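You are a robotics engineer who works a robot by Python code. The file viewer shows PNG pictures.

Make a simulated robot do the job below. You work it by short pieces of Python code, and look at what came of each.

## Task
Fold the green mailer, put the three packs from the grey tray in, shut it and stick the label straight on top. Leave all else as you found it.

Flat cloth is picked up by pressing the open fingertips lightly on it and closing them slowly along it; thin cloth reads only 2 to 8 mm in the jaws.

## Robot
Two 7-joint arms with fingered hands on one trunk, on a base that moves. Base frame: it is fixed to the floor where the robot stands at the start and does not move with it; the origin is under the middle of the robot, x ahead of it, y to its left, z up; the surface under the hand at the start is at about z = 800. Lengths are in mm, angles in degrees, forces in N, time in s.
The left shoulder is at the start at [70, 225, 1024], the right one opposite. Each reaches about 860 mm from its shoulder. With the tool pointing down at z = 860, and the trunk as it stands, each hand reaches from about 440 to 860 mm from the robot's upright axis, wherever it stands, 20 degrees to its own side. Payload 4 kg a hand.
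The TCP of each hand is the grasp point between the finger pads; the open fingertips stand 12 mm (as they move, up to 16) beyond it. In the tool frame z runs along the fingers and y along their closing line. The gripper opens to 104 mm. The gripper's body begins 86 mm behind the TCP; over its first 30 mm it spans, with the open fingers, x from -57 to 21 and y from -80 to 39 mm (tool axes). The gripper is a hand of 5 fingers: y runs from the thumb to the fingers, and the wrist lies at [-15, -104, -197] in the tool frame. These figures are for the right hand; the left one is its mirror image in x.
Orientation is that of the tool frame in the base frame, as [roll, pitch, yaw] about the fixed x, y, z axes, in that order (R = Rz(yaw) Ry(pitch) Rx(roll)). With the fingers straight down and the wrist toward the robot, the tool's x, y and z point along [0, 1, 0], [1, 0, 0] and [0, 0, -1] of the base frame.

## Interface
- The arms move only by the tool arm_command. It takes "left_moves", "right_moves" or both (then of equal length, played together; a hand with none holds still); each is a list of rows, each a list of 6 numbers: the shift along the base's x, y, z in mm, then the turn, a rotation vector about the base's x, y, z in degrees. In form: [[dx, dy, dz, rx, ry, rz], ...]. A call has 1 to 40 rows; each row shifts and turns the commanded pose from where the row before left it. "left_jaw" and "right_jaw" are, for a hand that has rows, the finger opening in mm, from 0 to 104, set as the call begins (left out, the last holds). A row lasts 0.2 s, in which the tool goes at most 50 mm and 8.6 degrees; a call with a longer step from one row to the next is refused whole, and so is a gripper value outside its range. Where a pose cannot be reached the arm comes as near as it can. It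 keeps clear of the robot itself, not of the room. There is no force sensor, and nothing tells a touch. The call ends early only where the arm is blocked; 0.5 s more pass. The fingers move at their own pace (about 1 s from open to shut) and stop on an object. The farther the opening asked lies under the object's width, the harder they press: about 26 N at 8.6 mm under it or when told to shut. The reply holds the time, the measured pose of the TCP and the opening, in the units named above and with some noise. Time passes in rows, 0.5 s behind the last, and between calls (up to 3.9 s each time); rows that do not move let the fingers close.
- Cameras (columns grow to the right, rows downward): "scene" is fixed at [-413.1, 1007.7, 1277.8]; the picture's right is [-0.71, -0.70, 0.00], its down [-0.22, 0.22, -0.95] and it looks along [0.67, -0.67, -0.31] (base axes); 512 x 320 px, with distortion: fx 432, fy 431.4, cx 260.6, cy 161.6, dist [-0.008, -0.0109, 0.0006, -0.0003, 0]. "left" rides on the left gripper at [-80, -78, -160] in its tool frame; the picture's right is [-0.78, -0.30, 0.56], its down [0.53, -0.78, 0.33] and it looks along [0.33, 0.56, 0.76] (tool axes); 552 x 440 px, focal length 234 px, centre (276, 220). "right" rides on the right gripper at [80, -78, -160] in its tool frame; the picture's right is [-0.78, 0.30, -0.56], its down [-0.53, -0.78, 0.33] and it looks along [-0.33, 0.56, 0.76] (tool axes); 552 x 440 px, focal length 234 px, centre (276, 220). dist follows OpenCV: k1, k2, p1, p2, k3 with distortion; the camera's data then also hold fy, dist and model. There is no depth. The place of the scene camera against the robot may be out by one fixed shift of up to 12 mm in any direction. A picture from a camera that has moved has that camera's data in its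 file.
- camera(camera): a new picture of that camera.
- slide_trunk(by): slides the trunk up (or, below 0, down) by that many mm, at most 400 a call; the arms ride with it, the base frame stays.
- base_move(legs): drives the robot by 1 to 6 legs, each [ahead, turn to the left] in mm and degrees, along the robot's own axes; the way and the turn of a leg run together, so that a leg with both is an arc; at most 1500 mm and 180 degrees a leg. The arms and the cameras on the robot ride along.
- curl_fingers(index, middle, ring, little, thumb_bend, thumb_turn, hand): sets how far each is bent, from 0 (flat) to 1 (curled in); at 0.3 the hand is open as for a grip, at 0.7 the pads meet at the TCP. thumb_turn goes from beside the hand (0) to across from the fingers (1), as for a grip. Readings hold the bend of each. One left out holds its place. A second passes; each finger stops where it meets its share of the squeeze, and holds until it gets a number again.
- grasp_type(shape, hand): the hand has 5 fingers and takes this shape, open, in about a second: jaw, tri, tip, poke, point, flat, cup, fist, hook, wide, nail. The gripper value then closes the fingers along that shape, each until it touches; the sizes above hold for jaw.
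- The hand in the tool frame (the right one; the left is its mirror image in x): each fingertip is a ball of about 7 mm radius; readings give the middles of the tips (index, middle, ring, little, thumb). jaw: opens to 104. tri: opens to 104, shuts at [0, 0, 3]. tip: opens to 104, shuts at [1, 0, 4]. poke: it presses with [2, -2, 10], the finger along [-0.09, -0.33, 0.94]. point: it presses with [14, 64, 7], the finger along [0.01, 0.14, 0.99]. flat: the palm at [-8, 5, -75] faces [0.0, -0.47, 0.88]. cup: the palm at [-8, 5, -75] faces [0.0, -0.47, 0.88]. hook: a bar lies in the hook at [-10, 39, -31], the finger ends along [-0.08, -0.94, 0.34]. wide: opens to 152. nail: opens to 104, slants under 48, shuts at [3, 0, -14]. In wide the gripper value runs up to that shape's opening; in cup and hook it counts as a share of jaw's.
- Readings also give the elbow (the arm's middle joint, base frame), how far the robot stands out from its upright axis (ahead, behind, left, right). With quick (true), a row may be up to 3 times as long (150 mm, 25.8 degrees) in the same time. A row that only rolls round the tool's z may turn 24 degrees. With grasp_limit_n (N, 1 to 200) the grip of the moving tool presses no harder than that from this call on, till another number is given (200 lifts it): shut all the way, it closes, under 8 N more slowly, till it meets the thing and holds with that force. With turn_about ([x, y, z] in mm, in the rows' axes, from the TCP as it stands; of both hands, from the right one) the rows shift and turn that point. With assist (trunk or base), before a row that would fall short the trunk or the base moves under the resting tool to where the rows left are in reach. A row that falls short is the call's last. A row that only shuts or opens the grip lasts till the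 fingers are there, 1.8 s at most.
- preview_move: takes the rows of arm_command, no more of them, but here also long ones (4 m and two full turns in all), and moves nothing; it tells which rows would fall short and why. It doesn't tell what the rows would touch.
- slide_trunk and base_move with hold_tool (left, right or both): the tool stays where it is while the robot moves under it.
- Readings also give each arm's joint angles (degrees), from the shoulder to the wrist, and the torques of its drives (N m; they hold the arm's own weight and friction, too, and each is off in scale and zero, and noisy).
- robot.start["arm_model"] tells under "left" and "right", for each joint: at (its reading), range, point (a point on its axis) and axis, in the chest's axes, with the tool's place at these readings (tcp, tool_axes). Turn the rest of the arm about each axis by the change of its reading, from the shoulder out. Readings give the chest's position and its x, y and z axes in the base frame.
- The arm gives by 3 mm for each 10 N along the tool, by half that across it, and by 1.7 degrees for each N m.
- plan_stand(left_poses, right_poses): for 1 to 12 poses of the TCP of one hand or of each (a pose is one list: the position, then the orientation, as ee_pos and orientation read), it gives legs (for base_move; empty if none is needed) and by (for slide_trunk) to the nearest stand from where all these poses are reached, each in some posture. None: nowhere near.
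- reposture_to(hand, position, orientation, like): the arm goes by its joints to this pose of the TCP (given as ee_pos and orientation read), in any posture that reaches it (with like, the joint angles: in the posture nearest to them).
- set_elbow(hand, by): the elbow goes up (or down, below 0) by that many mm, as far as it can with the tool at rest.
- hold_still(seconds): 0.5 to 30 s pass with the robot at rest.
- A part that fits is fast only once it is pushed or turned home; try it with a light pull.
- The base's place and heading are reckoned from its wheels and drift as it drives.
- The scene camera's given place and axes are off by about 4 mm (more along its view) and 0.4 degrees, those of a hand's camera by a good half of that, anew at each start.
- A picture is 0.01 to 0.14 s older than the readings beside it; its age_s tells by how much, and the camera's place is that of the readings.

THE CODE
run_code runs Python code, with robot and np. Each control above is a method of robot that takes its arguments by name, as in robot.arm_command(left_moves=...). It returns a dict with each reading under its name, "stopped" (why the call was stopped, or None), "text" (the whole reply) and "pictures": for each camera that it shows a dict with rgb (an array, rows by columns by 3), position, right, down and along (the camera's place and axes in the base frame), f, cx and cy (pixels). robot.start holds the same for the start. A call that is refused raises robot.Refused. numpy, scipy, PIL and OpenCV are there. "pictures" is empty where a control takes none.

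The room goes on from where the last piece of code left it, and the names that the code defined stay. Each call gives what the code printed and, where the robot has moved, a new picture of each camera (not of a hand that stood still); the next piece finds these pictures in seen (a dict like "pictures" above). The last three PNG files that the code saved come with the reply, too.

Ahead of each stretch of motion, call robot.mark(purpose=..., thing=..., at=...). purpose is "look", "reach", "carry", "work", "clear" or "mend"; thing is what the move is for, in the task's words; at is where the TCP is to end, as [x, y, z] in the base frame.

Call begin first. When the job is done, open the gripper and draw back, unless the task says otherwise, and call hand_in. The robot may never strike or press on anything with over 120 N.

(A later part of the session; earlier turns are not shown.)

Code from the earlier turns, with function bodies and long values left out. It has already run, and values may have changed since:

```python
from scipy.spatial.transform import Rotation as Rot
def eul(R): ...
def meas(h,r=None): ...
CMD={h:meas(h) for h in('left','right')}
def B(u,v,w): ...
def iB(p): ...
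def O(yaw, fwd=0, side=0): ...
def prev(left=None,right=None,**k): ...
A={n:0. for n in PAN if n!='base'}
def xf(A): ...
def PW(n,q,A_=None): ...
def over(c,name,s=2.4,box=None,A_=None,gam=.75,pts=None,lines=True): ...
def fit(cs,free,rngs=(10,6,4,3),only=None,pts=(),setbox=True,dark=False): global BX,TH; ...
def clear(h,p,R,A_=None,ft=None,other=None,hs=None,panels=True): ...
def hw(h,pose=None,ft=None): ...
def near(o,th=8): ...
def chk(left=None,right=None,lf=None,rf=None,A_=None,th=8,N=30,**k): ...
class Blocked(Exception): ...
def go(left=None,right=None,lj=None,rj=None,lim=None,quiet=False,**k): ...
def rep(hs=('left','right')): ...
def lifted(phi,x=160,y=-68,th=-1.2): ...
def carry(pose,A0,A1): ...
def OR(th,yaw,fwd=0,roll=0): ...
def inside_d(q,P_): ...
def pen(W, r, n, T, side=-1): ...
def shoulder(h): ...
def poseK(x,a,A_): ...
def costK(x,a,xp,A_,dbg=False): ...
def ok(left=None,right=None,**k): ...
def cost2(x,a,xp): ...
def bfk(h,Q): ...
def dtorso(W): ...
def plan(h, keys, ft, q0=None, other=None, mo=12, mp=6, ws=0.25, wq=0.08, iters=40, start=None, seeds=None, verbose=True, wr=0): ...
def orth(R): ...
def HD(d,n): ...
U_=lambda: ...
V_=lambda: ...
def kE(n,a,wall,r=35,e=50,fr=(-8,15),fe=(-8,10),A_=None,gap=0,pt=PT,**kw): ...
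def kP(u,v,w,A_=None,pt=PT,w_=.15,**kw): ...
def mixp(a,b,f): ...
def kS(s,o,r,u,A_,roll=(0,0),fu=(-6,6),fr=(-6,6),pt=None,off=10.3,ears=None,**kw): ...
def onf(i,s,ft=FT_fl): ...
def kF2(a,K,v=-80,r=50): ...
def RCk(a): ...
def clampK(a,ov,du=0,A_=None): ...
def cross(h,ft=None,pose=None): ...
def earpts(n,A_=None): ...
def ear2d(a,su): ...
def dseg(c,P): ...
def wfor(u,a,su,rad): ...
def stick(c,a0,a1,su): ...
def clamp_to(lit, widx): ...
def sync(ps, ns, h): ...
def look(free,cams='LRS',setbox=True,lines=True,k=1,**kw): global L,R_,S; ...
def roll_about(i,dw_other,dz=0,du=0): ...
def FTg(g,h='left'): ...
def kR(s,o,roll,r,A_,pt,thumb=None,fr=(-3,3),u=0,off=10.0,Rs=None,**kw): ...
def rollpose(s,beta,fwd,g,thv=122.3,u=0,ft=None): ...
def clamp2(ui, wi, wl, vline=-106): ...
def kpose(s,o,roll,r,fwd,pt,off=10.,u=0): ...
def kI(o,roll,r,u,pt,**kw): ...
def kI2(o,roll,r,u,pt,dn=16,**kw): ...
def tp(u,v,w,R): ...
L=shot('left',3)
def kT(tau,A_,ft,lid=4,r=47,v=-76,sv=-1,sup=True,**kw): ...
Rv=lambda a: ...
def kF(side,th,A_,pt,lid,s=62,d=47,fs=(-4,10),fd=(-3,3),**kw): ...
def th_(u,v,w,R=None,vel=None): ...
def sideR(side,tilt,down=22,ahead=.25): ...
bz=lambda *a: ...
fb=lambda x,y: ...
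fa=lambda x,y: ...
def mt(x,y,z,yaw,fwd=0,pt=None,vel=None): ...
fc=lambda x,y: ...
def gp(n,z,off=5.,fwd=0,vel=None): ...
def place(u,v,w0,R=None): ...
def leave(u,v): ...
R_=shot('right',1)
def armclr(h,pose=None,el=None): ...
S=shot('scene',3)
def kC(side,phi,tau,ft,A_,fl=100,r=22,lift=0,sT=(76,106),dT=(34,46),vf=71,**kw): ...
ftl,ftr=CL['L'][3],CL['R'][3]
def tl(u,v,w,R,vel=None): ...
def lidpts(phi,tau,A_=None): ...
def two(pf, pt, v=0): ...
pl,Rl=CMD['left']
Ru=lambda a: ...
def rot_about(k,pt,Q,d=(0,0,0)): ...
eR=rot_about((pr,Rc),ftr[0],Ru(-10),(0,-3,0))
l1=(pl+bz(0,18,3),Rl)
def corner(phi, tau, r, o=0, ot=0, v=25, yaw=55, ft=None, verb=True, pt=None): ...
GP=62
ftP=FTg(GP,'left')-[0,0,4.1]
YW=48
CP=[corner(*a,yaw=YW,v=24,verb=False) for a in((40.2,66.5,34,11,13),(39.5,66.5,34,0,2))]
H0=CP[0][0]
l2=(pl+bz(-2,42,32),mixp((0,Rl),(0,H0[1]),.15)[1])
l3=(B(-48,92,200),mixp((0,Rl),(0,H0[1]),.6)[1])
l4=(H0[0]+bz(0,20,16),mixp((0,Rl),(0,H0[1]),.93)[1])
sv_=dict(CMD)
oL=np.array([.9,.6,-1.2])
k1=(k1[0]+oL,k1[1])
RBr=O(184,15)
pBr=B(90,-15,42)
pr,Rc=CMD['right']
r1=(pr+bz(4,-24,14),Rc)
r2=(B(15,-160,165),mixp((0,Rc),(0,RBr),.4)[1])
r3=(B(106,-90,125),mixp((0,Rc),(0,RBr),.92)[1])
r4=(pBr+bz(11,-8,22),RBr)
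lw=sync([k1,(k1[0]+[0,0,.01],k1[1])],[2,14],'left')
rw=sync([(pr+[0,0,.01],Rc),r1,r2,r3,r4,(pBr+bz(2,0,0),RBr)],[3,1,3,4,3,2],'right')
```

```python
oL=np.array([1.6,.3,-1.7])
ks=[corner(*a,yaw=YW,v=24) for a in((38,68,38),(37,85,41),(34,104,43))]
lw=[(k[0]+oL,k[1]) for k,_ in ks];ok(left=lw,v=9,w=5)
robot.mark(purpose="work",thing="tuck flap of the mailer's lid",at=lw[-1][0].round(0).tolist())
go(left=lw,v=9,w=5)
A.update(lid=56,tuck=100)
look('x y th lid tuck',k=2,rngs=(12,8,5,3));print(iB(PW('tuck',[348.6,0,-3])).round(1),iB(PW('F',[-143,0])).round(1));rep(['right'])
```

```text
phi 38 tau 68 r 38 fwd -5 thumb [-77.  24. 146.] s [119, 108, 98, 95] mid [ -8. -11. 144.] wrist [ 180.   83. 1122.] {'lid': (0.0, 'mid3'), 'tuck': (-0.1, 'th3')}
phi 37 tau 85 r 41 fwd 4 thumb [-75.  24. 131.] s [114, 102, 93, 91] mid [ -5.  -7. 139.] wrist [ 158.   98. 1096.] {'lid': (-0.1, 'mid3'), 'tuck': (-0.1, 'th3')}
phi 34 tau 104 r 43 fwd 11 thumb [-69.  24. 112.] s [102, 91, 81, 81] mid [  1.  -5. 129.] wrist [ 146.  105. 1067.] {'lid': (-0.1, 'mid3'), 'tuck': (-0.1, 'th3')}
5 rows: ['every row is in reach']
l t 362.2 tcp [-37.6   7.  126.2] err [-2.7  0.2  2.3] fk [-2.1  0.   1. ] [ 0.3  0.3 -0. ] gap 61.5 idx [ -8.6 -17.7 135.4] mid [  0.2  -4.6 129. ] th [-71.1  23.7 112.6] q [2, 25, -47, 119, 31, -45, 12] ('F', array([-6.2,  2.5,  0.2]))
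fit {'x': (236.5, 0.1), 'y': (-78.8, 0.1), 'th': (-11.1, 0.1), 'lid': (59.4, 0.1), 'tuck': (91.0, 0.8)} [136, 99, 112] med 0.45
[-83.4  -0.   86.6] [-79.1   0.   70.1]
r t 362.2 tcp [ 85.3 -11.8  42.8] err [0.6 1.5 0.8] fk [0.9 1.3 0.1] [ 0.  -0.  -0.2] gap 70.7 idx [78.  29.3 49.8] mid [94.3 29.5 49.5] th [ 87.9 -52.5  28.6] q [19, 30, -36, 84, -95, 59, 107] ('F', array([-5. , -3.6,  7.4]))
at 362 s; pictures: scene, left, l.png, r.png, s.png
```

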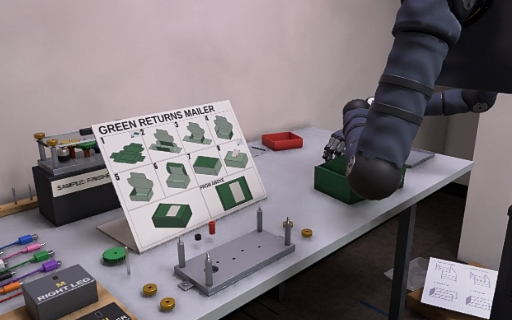

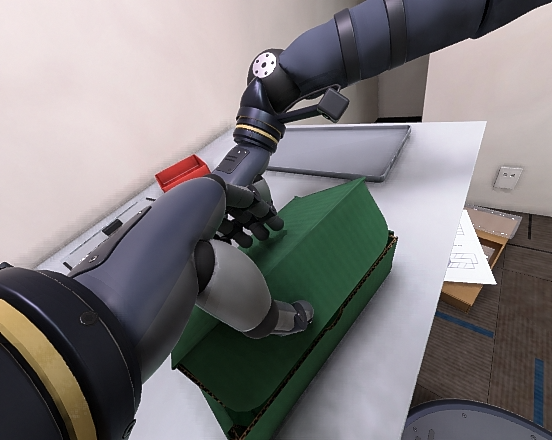

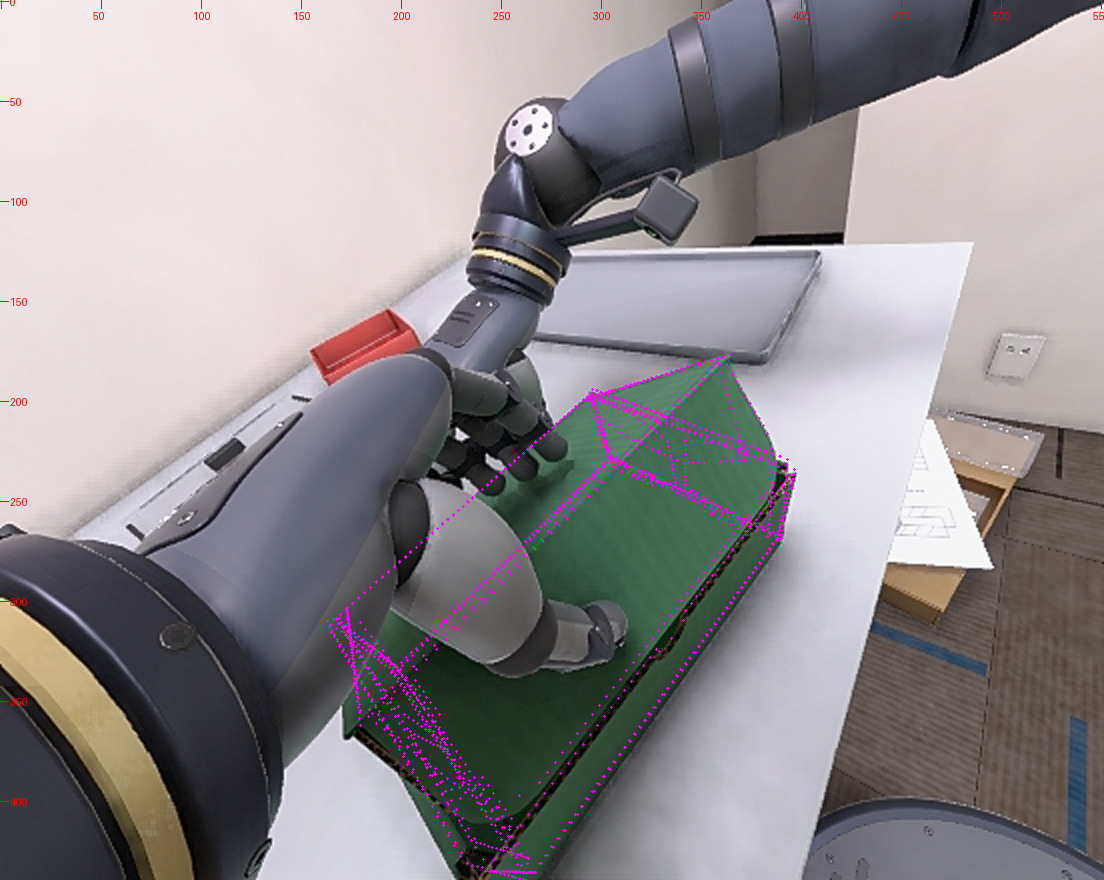

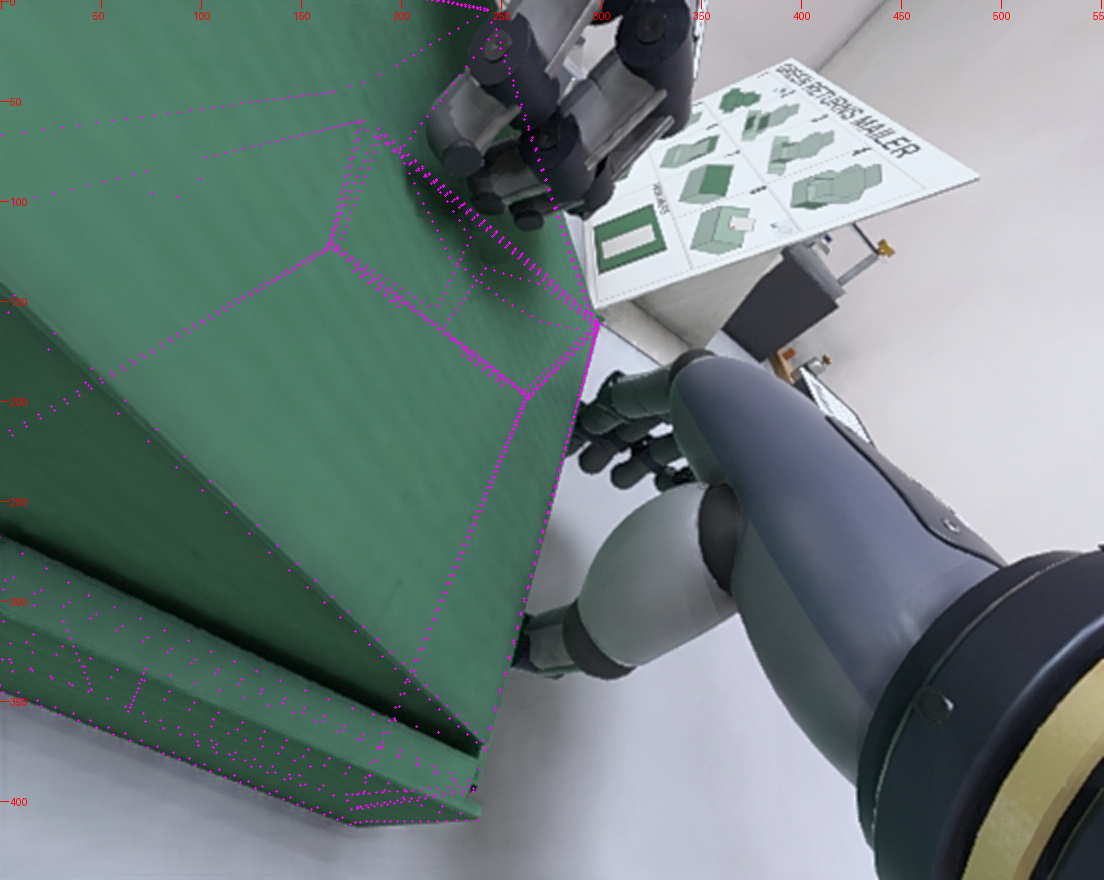

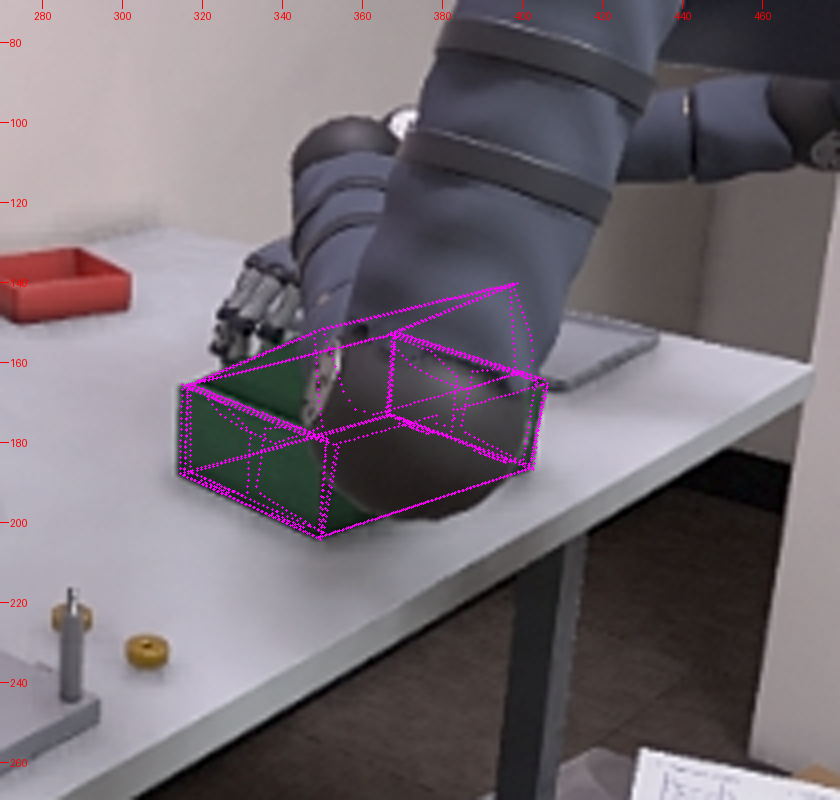

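```python
oL=np.array([2.5,0,-2.])
k,_=corner(31.5,106,45,yaw=YW,v=24)
lw=[(k[0]+oL,k[1])];print(iB(lw[0][0])-iB(CMD['left'][0]))
go(left=lw,v=6,w=5)
A.update(lid=58.5,tuck=104)
look('x y th lid tuck',k=2,rngs=(8,5,3));print(iB(PW('tuck',[348.6,0,-3])).round(1),iB(PW('F',[-143,0])).round(1))
over(L,'l.png',s=4,box=(160,160,420,440),lines=False,gam=.6)
```

```text
phi 31.5 tau 106 r 45 fwd 15 thumb [-70.  24. 103.] s [102, 90, 81, 81] mid [ -0.  -4. 125.] wrist [ 136.  106. 1051.] {'lid': (-0.0, 'mid3'), 'tuck': (-0.1, 'th3')}
[ 3.21583004 -1.55228954 -6.56832009]
l t 363.2 tcp [-39.6   6.9 118.2] err [-4.2 -0.2  0.9] fk [-2.9  0.7  0.5] [ 0.2  0.3 -0.1] gap 65.5 idx [-11.1 -17.3 129.9] mid [ -2.   -4.2 123.9] th [-71.8  22.8 100.6] q [0, 25, -47, 118, 28, -38, 10] ('F', array([-8.5,  5.6,  3. ]))
fit {'x': (236.7, 0.1), 'y': (-78.4, 0.1), 'th': (-10.7, 0.1), 'lid': (62.0, 0.1), 'tuck': (101.4, 0.9)} [149, 105, 100] med 0.47
[-73.2  -0.   74.8] [-79.1  -0.   70.1]
at 363 s; pictures: scene, left, r.png, s.png, l.png
```

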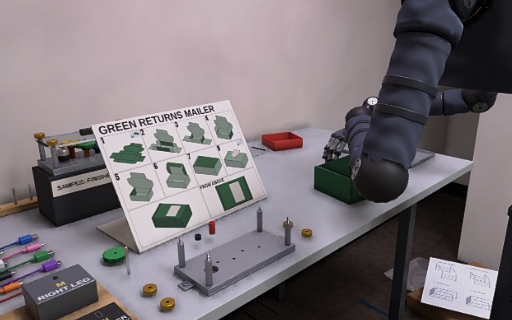

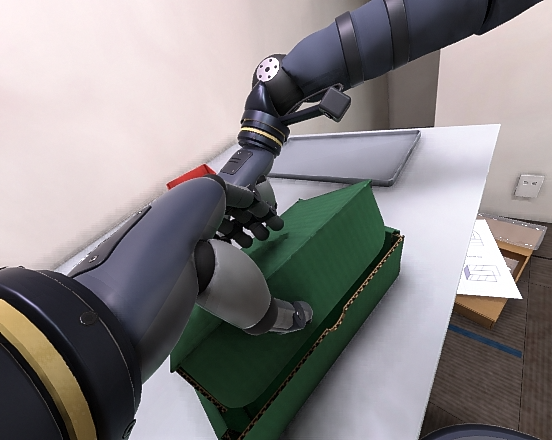

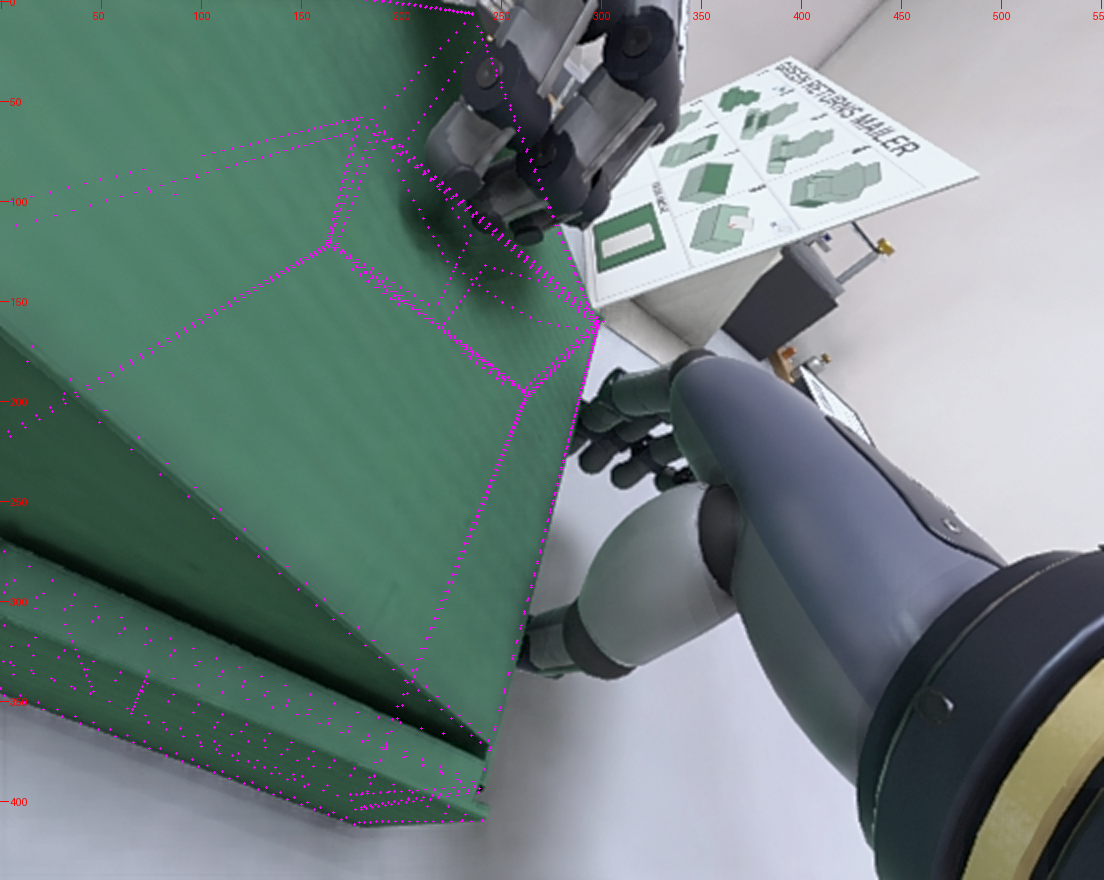

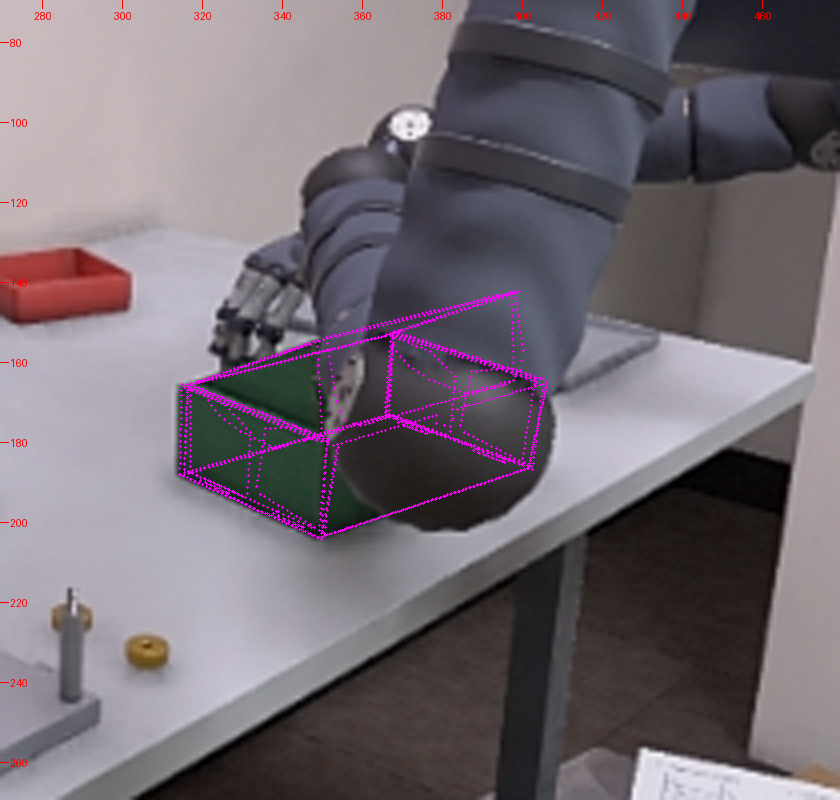

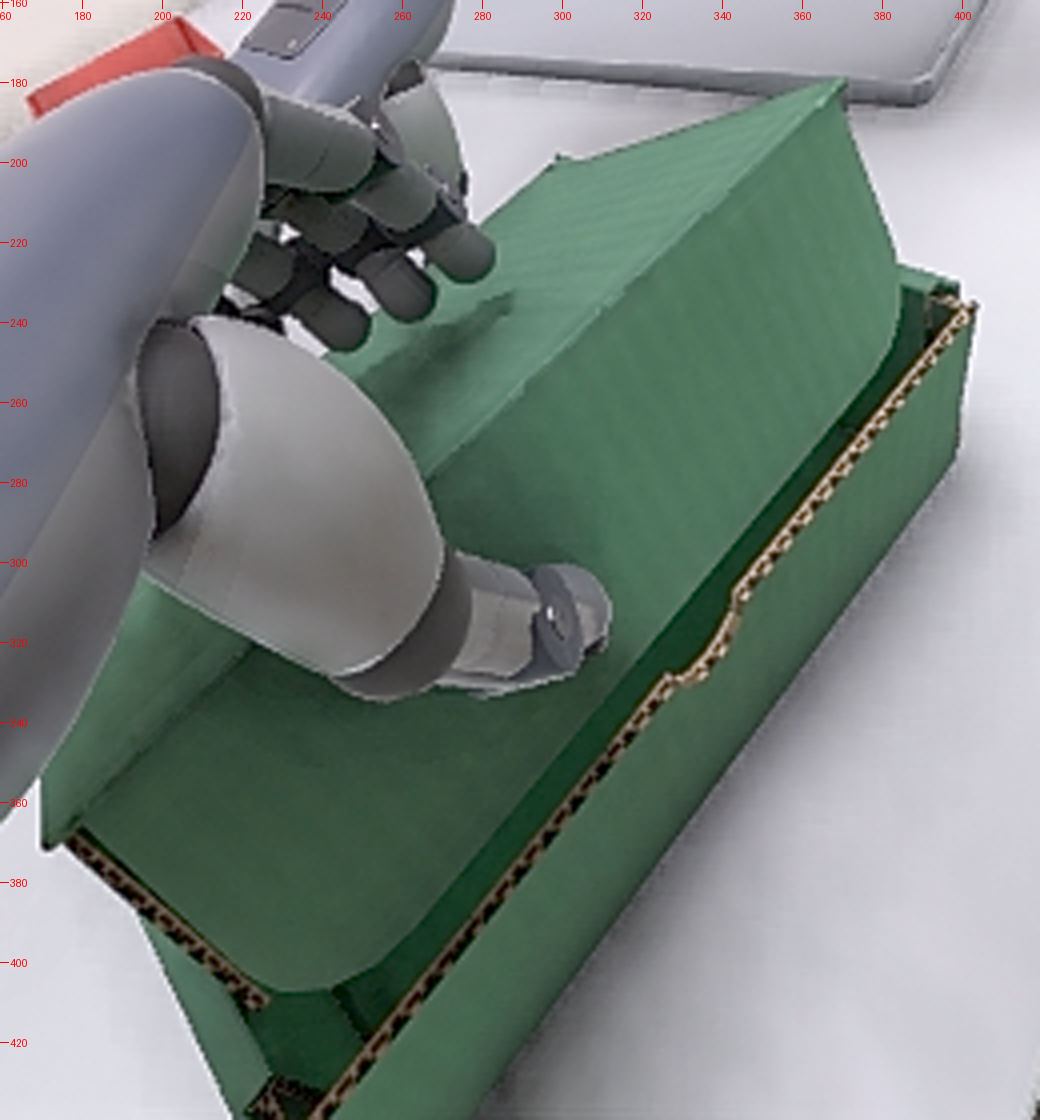

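```python
oL=np.array([3.,0,-1.2]);oL2=np.array([1.5,0,-1.2])
ka,_=corner(22,103,40,yaw=YW,v=24);kb,_=corner(17,96,0,yaw=YW,v=24,pt=(-86,0,84));kc,_=corner(12,95,0,yaw=YW,v=24,pt=(-94,0,73))
lw=[(ka[0]+oL,ka[1]),(kb[0]+oL2,kb[1]),(kc[0]+oL2,kc[1])];ok(left=lw,v=7,w=5)
robot.mark(purpose="work",thing="lid of the green mailer",at=lw[-1][0].round(0).tolist())
go(left=lw,v=7,w=5)
A.update(lid=78,tuck=92)
look('x y th lid F',k=2,rngs=(8,5,3))
over(L,'l.png',s=4,box=(160,160,420,440),lines=False,gam=.6)
```

```text
phi 22 tau 103 r 40 fwd 20 thumb [-74.  24.  85.] s [102, 90, 81, 79] mid [ -9.  -7. 113.] wrist [ 118.  103. 1033.] {'lid': (-0.2, 'mid3'), 'tuck': (-0.1, 'th3')}
phi 17 tau 96 r 0 fwd 18 thumb [-86.  24.  84.] s [111, 99, 89, 87] mid [-21. -11. 108.] wrist [ 109.   95. 1043.] {'lid': (0.0, 'mid3')}
phi 12 tau 95 r 0 fwd 21 thumb [-94.  24.  73.] s [118, 107, 97, 94] mid [-31. -11. 102.] wrist [  91.   97. 1028.] {'F': (4.7, 'th3'), 'lid': (-0.2, 'mid3')}
7 rows: ['every row is in reach']
l t 365.2 tcp [-64.4   3.   94.4] err [ 0.5 -0.5  4.3] fk [ 0.8 -1.2  5.2] [-0.2 -0.5 -0.1] gap 61.9 idx [-39.4 -25.1 108.3] mid [-28.4 -12.7 105.5] th [-89.4  22.8  76.9] q [-7, 24, -49, 118, 14, -33, 4] ('F', array([-20.5,  11.1,   3. ]))
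fit {'x': (227.8, 0.1), 'y': (-78.0, 0.2), 'th': (-12.2, 0.1), 'lid': (71.2, 0.1), 'F': (232.0, 104.6)} [149, 108, 104] med 0.58
at 365 s; pictures: scene, left, r.png, s.png, l.png
```

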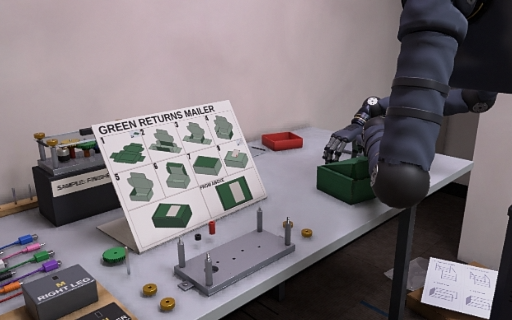

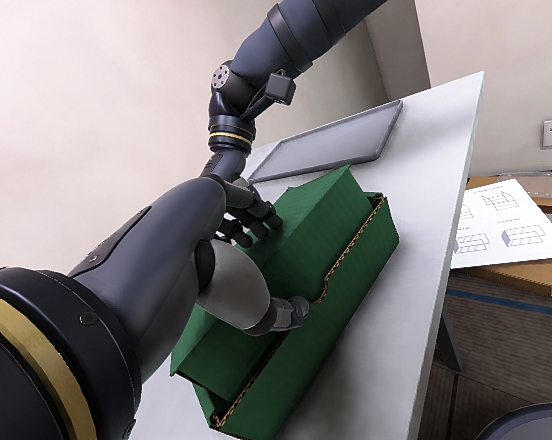

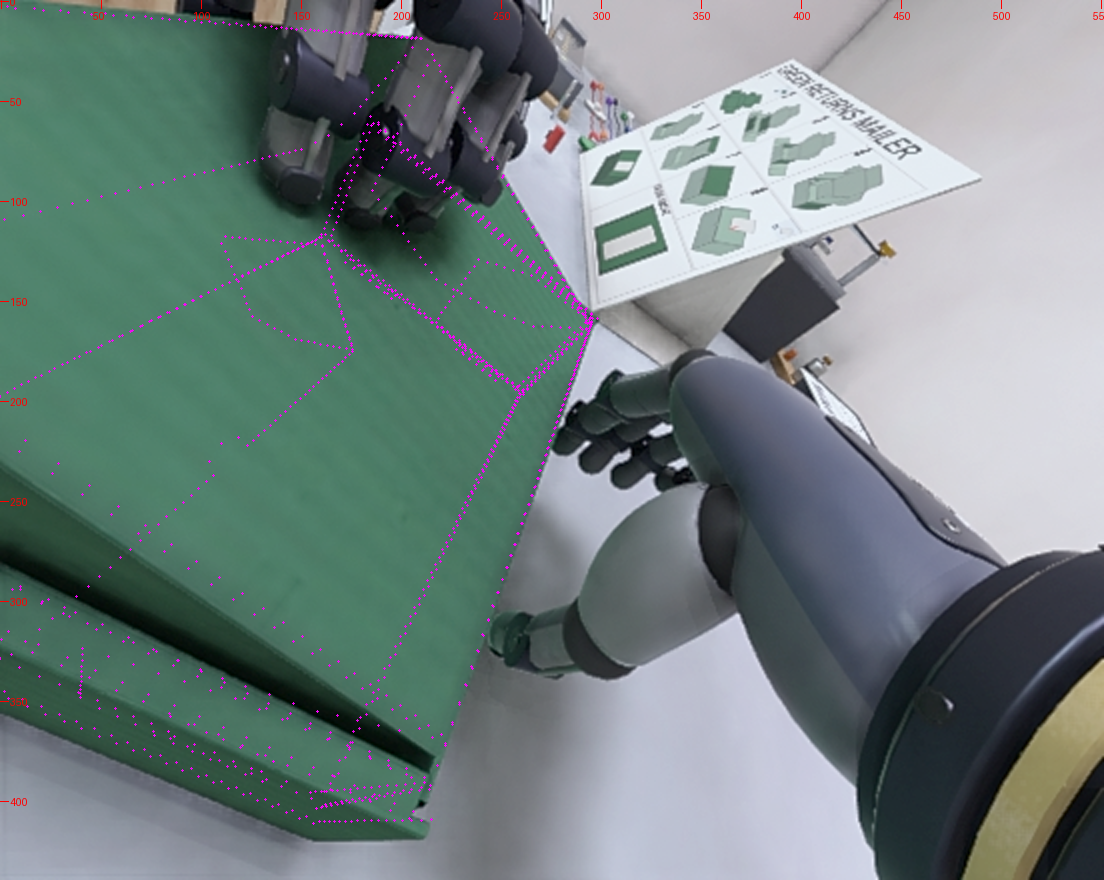

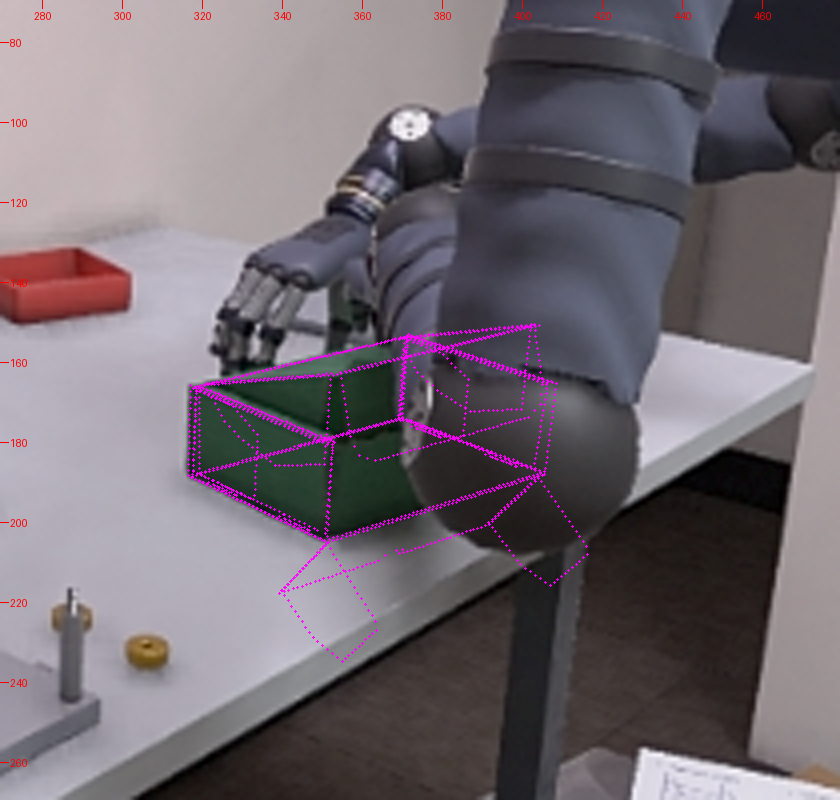

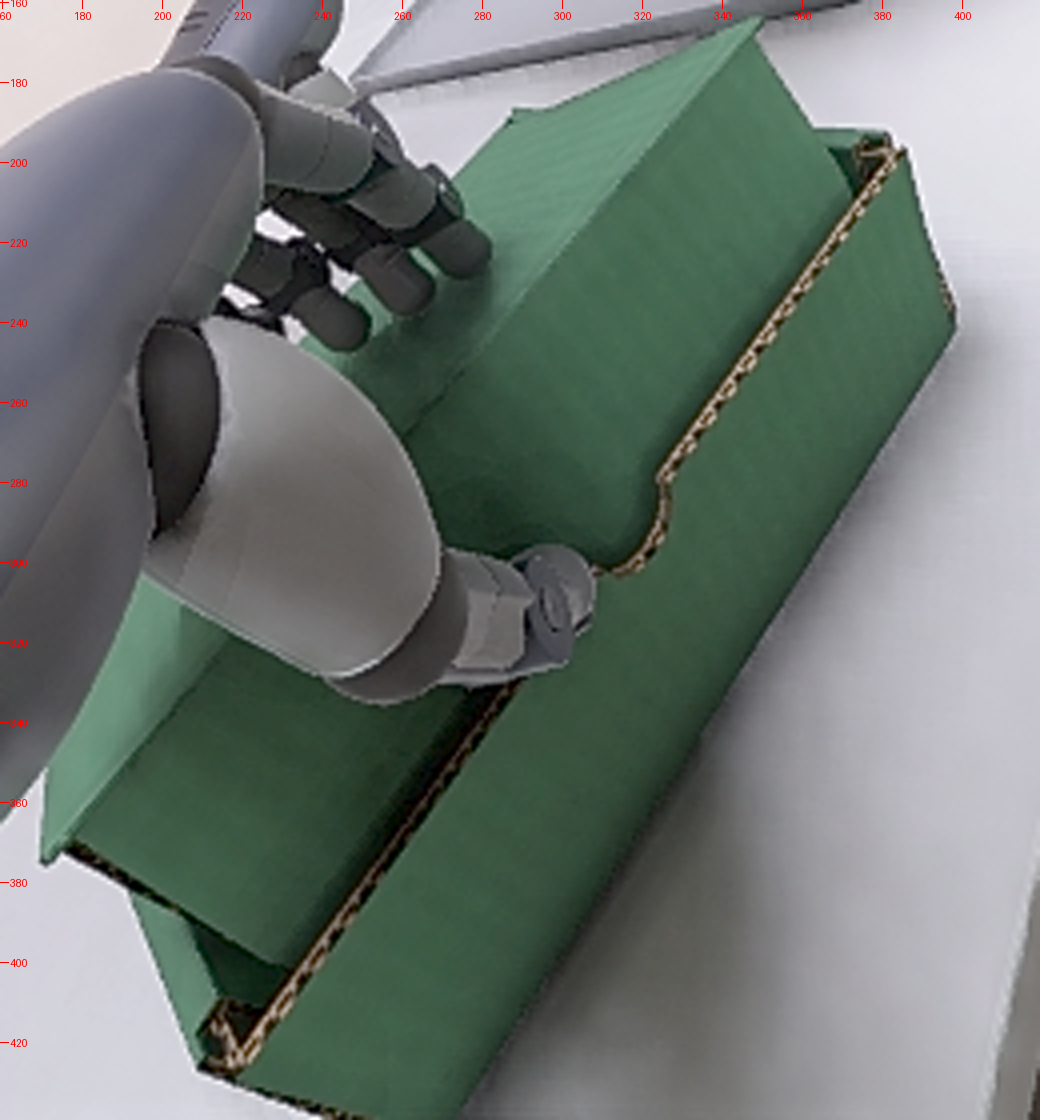

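```python
A.update(F=86,tuck=98)
fit([L,R_,S],'x y th lid F tuck',dark=True,rngs=(6,4,3))
oL=np.array([0.,0.3,-1.2])
ks=[corner(ph,92,0,yaw=YW,v=24,pt=(-80,0,w_))[0] for ph,w_ in((18.5,84),(10,85),(0,85))]
lw=sync([(k[0]+oL,k[1]) for k in ks],[2,3,4],'left');print([ (iB(k[0])-iB(CMD['left'][0])).round(1) for k in lw]);ok(left=lw)
```

```text
fit {'x': (227.1, 0.1), 'y': (-78.3, 0.2), 'th': (-12.6, 0.1), 'lid': (71.1, 0.1), 'F': (81.1, 0.3), 'tuck': (90.6, 2.1)} [178, 113, 118] med 0.59
phi 18.5 tau 92 r 0 fwd 18 thumb [-80.  24.  84.] s [105, 94, 84, 82] mid [-15. -10. 109.] wrist [ 111.  100. 1041.] {'lid': (-0.2, 'mid3'), 'tuck': (-1.0, 'th3')}
phi 10 tau 92 r 0 fwd 7 thumb [-80.  24.  85.] s [101, 89, 78, 71] mid [-15. -17.  95.] wrist [ 127.   63. 1072.] {'lid': (-0.2, 'mid3'), 'tuck': (1.9, 'th3')}
phi 0 tau 92 r 0 fwd -3 thumb [-80.  24.  85.] s [98, 87, 75, 63] mid [-16. -19.  80.] wrist [ 135.   16. 1091.] {'lid': (-0.2, 'mid3')}
[array([4.6, 1. , 9.6]), array([ 4.7, -3.5,  2.7]), array([ 4.6, -5.2, -5.7])]
9 rows: ['every row is in reach']
at 365 s; pictures: scene
```

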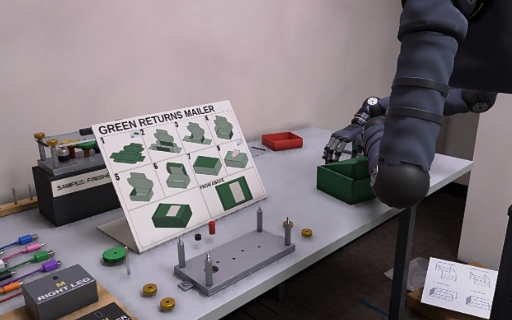

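```python
ks=[corner(ph,92,0,yaw=YW,v=24,pt=(u_,0,w_))[0] for ph,u_,w_ in((18.5,-83,83),(10,-86,85),(-.5,-88,86))]
lw=sync([(k[0]+oL,k[1]) for k in ks],[1,3,4],'left');ok(left=lw)
go(left=lw)
A.update(lid=89.5,tuck=90)
look('x y th lid F',k=2,rngs=(8,5,3))
over(L,'l.png',s=2,lines=False,gam=.6)
```

```text
phi 18.5 tau 92 r 0 fwd 20 thumb [-83.  24.  83.] s [109, 97, 88, 86] mid [-18.  -9. 110.] wrist [ 105.  104. 1036.] {'F': (4.4, 'th3'), 'lid': (-0.2, 'mid3'), 'tuck': (1.6, 'th3')}
phi 10 tau 92 r 0 fwd 8 thumb [-86.  24.  85.] s [107, 95, 85, 78] mid [-21. -17.  96.] wrist [ 120.   66. 1070.] {'lid': (-0.2, 'mid3')}
phi -0.5 tau 92 r 0 fwd -4 thumb [-88.  24.  86.] s [106, 95, 83, 70] mid [-24. -19.  79.] wrist [ 129.   13. 1094.] {'lid': (-0.2, 'mid3')}
8 rows: ['every row is in reach']
l t 367.3 tcp [-59.2  -2.6  87. ] err [-0.4 -0.6  2.5] fk [-0.3 -0.3  2. ] [-0.2 -0.4 -0.1] gap 61.2 idx [-35.7 -32.2  80.1] mid [-23.8 -19.3  80.7] th [-87.3  23.7  86.3] q [8, 12, -57, 116, 9, -77, 7] ('F', array([-5.9, -3.3, -6.7]))
fit {'x': (224.5, 0.1), 'y': (-79.6, 0.1), 'th': (-13.3, 0.1), 'lid': (94.9, 0.5), 'F': (81.2, 0.3)} [137, 124, 183] med 0.51
at 367 s; pictures: scene, left, r.png, s.png, l.png
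```

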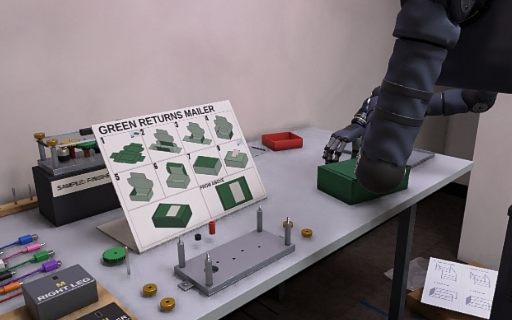

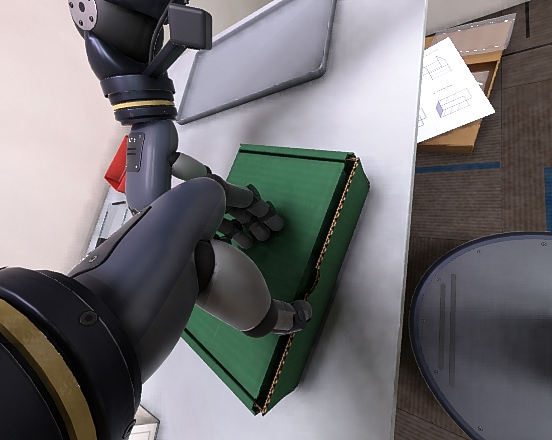

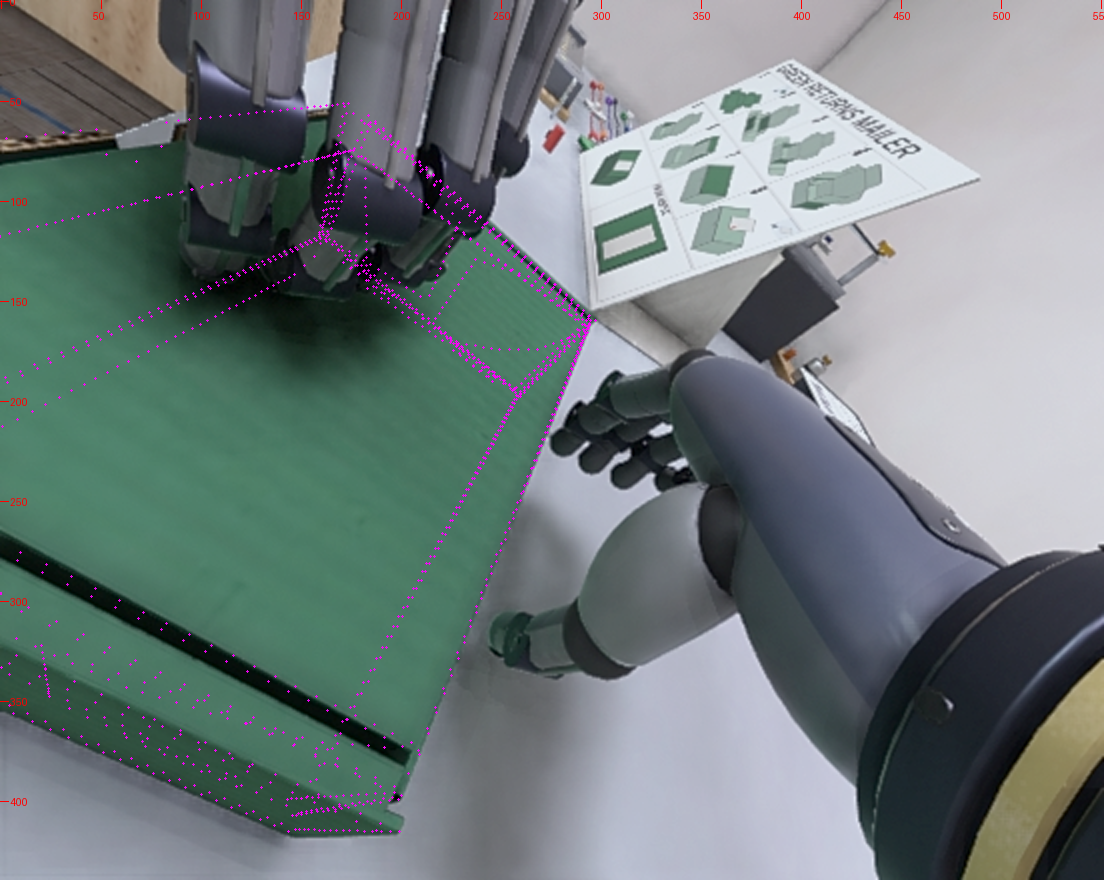

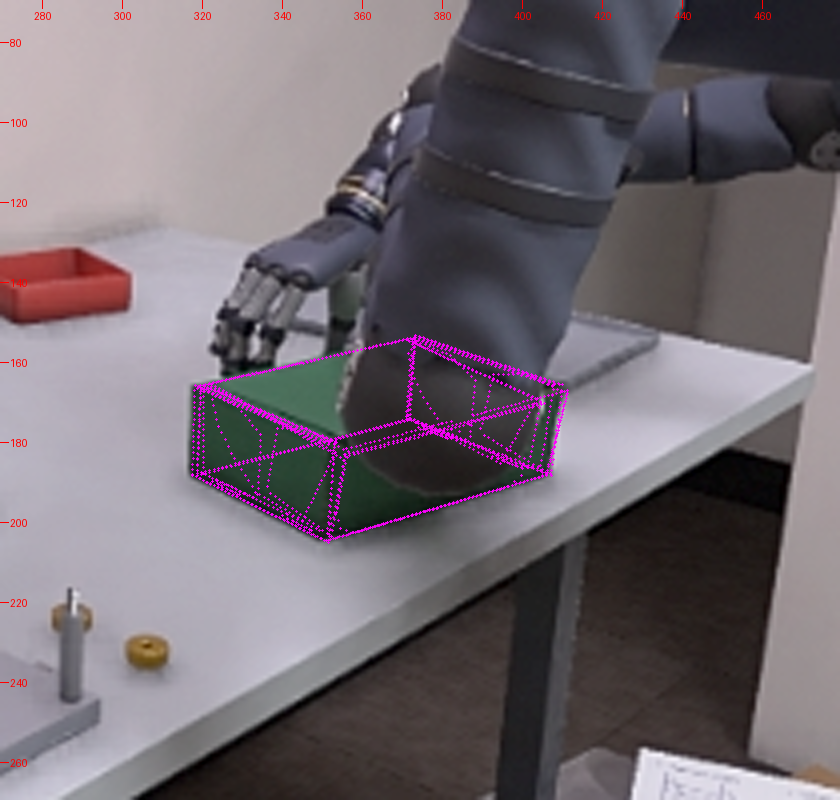

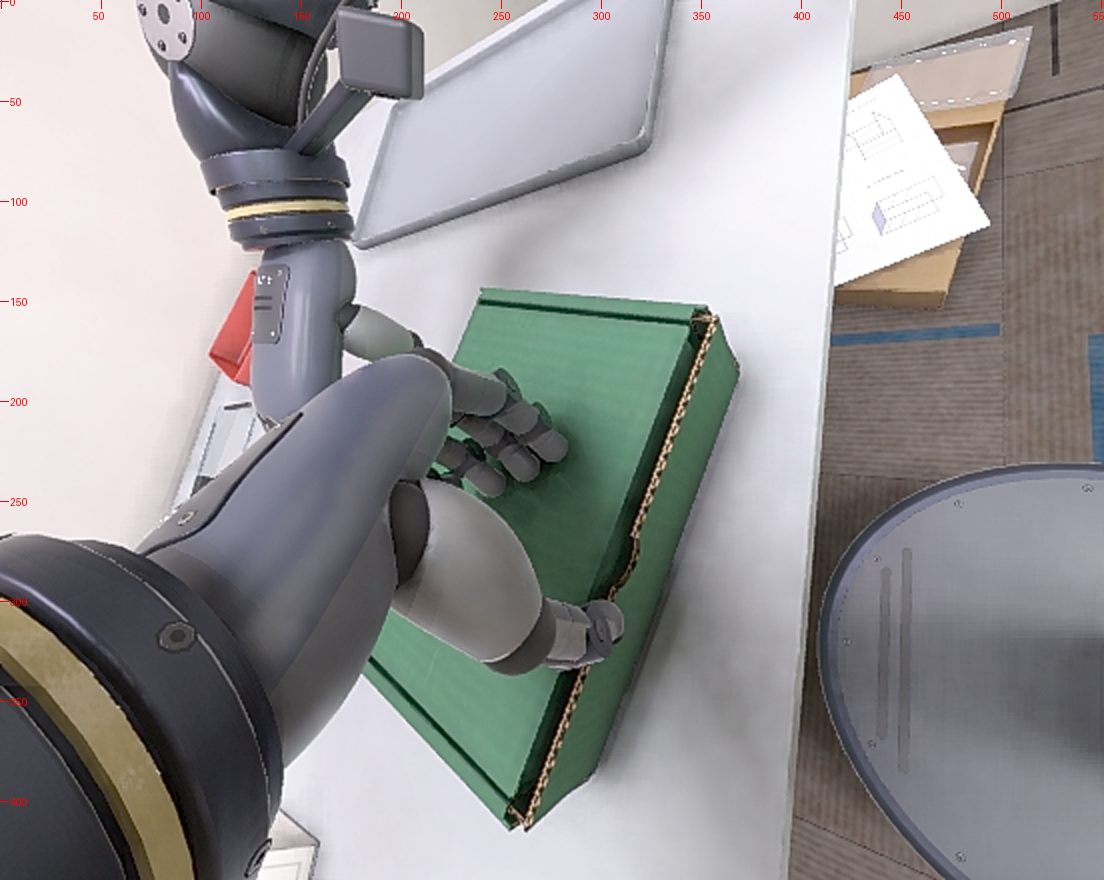

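```python
A.update(lid=90.)
fit([L,R_,S],'x y th F',dark=True,rngs=(6,4,3));rep()
print(near(clear('right',*meas('right')),25))
print(iB(PW('F',[-143,0,-3])).round(1))
ks=[corner(ph,90,0,yaw=YW,v=26,pt=(u_,0,w_))[0] for ph,u_,w_ in((-.7,-95,82),(-.7,-96,62),(-1.2,-88,57),(-1.5,-76,56))]
lw=sync([(k[0]+oL,k[1]) for k in ks],[2,2,2,3],'left');ok(left=lw)
for k in lw:print(clear('left',k[0],k[1],ft=ftP,other=hw('right',(meas('right')[0]+bz(-10,0,0),meas('right')[1])))['hand'])
```

```text
fit {'x': (224.6, 0.1), 'y': (-79.6, 0.1), 'th': (-13.3, 0.1), 'F': (81.1, 0.3)} [138, 122, 185] med 0.51
l t 367.3 tcp [-57.1  -1.5  87. ] err [-0.4 -0.6  2.5] fk [-0.3 -0.3  2. ] [-0.2 -0.4 -0.1] gap 61.2 idx [-33.2 -30.9  80.1] mid [-21.4 -17.8  80.7] th [-85.5  24.4  86.3] q [8, 12, -57, 116, 9, -77, 7] ('F', array([-5.9, -3.3, -6.7]))
r t 367.3 tcp [97.1 -5.  42.5] err [0.6 1.4 0.5] fk [1.  1.7 0.6] [ 0. -0.  0.] gap 71.0 idx [86.8 36.4 49.5] mid [104.4  36.6  49.2] th [101.5 -45.5  28.3] q [19, 30, -36, 84, -95, 59, 107] ('F', array([-3.9, -4.7,  7.7]))
{'table': (23.3, 'th3'), 'K': (4.5, 'idx2'), 'lid': (4.9, 'idx2')}
[-84.6   0.   69.3]
phi -0.7 tau 90 r 0 fwd -2 thumb [-95.  26.  82.] s [113, 102, 90, 78] mid [-30. -17.  78.] wrist [ 115.   24. 1087.] {'lid': (-0.1, 'mid3')}
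phi -0.7 tau 90 r 0 fwd 14 thumb [-96.  26.  62.] s [116, 104, 93, 85] mid [-33. -16.  78.] wrist [  86.   65. 1045.] {'F': (4.9, 'th3'), 'lid': (-0.1, 'mid3')}
phi -1.2 tau 90 r 0 fwd 17 thumb [-88.  26.  57.] s [108, 97, 86, 79] mid [-26. -16.  78.] wrist [  88.   71. 1034.] {'F': (-2.2, 'th3'), 'lid': (-0.2, 'mid3')}
phi -1.5 tau 90 r 0 fwd 18 thumb [-76.  26.  56.] s [97, 85, 74, 67] mid [-14. -16.  78.] wrist [  98.   69. 1031.] {'F': (-9.5, 'th3'), 'lid': (-0.1, 'mid3'), 'tuck': (-2.4, 'th3')}
9 rows: ['every row is in reach']
(60.9, 'lit2')
(72.3, 'lit2')
(67.0, 'lit2')
(55.7, 'lit2')
at 367 s; pictures: scene
```

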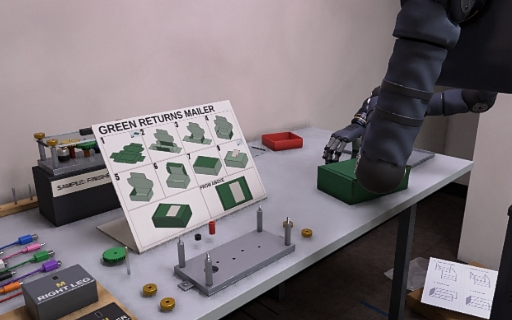

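```python
print(len(lw))
for k in lw: print(np.round(iB(k[0]),1), np.round(eul(k[1]),1), k[2:] )
rep(['left','right'])
```

```text
4
[-66.    0.1  82.3] [-178.3   -0.5   34.7] (np.float64(4.744754185088278),)
[-68.4   1.2  72.4] [166.7  -0.5  34.7] (np.float64(5.134700153712932),)
[-61.    1.6  69.4] [163.6  -0.8  34.7] (np.float64(4.0077358760459205),)
[-49.1   1.7  68.8] [162.9  -1.   34.7] (np.float64(3.9527603110189844),)
l t 367.3 tcp [-57.1  -1.5  87. ] err [-0.4 -0.6  2.5] fk [-0.3 -0.3  2. ] [-0.2 -0.4 -0.1] gap 61.2 idx [-33.2 -30.9  80.1] mid [-21.4 -17.8  80.7] th [-85.5  24.4  86.3] q [8, 12, -57, 116, 9, -77, 7] ('F', array([-5.9, -3.3, -6.7]))
r t 367.3 tcp [97.1 -5.  42.5] err [0.6 1.4 0.5] fk [1.  1.7 0.6] [ 0. -0.  0.] gap 71.0 idx [86.8 36.4 49.5] mid [104.4  36.6  49.2] th [101.5 -45.5  28.3] q [19, 30, -36, 84, -95, 59, 107] ('F', array([-3.9, -4.7,  7.7]))
at 367 s; pictures: none, as the robot has not moved
```

```python
rt=(CMD['right'][0]+bz(-10,0,0),CMD['right'][1])
rw=sync([rt,rt],[4,5],'right')
print(rw)
import inspect
look([],lines=False)
for k in lw:
    print(iB(k[0]+ftP@k[1].T).round(1).tolist())
```

```text
[(array([ 307.59302825, -105.91761535,  845.5       ]), array([[-0.991145  ,  0.12825951,  0.03436703],
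       [ 0.13278401,  0.95737255,  0.2565272 ],
       [ 0.        ,  0.25881905, -0.96592583]]), np.float64(2.500000000000005)), (array([ 307.59302825, -105.91761535,  845.5       ]), array([[-0.991145  ,  0.12825951,  0.03436703],
       [ 0.13278401,  0.95737255,  0.2565272 ],
       [ 0.        ,  0.25881905, -0.96592583]]), 2e-05)]
[[-41.9, -29.6, 77.5], [-30.5, -17.0, 77.2], [-18.7, -5.5, 81.3], [-6.8, 3.8, 101.7], [-95.1, 26.3, 80.8]]
[[-44.3, -28.6, 77.5], [-32.9, -16.0, 77.3], [-21.8, -3.8, 81.5], [-13.9, 9.1, 101.9], [-96.1, 26.3, 60.8]]
[[-37.2, -28.0, 76.5], [-25.7, -15.4, 76.4], [-14.8, -3.1, 80.8], [-7.8, 10.4, 101.0], [-88.1, 26.3, 55.8]]
[[-25.4, -27.9, 76.4], [-14.0, -15.3, 76.3], [-3.1, -3.0, 80.7], [3.6, 10.6, 101.0], [-76.1, 26.3, 54.8]]
at 367 s; pictures: l.png, r.png, s.png
```

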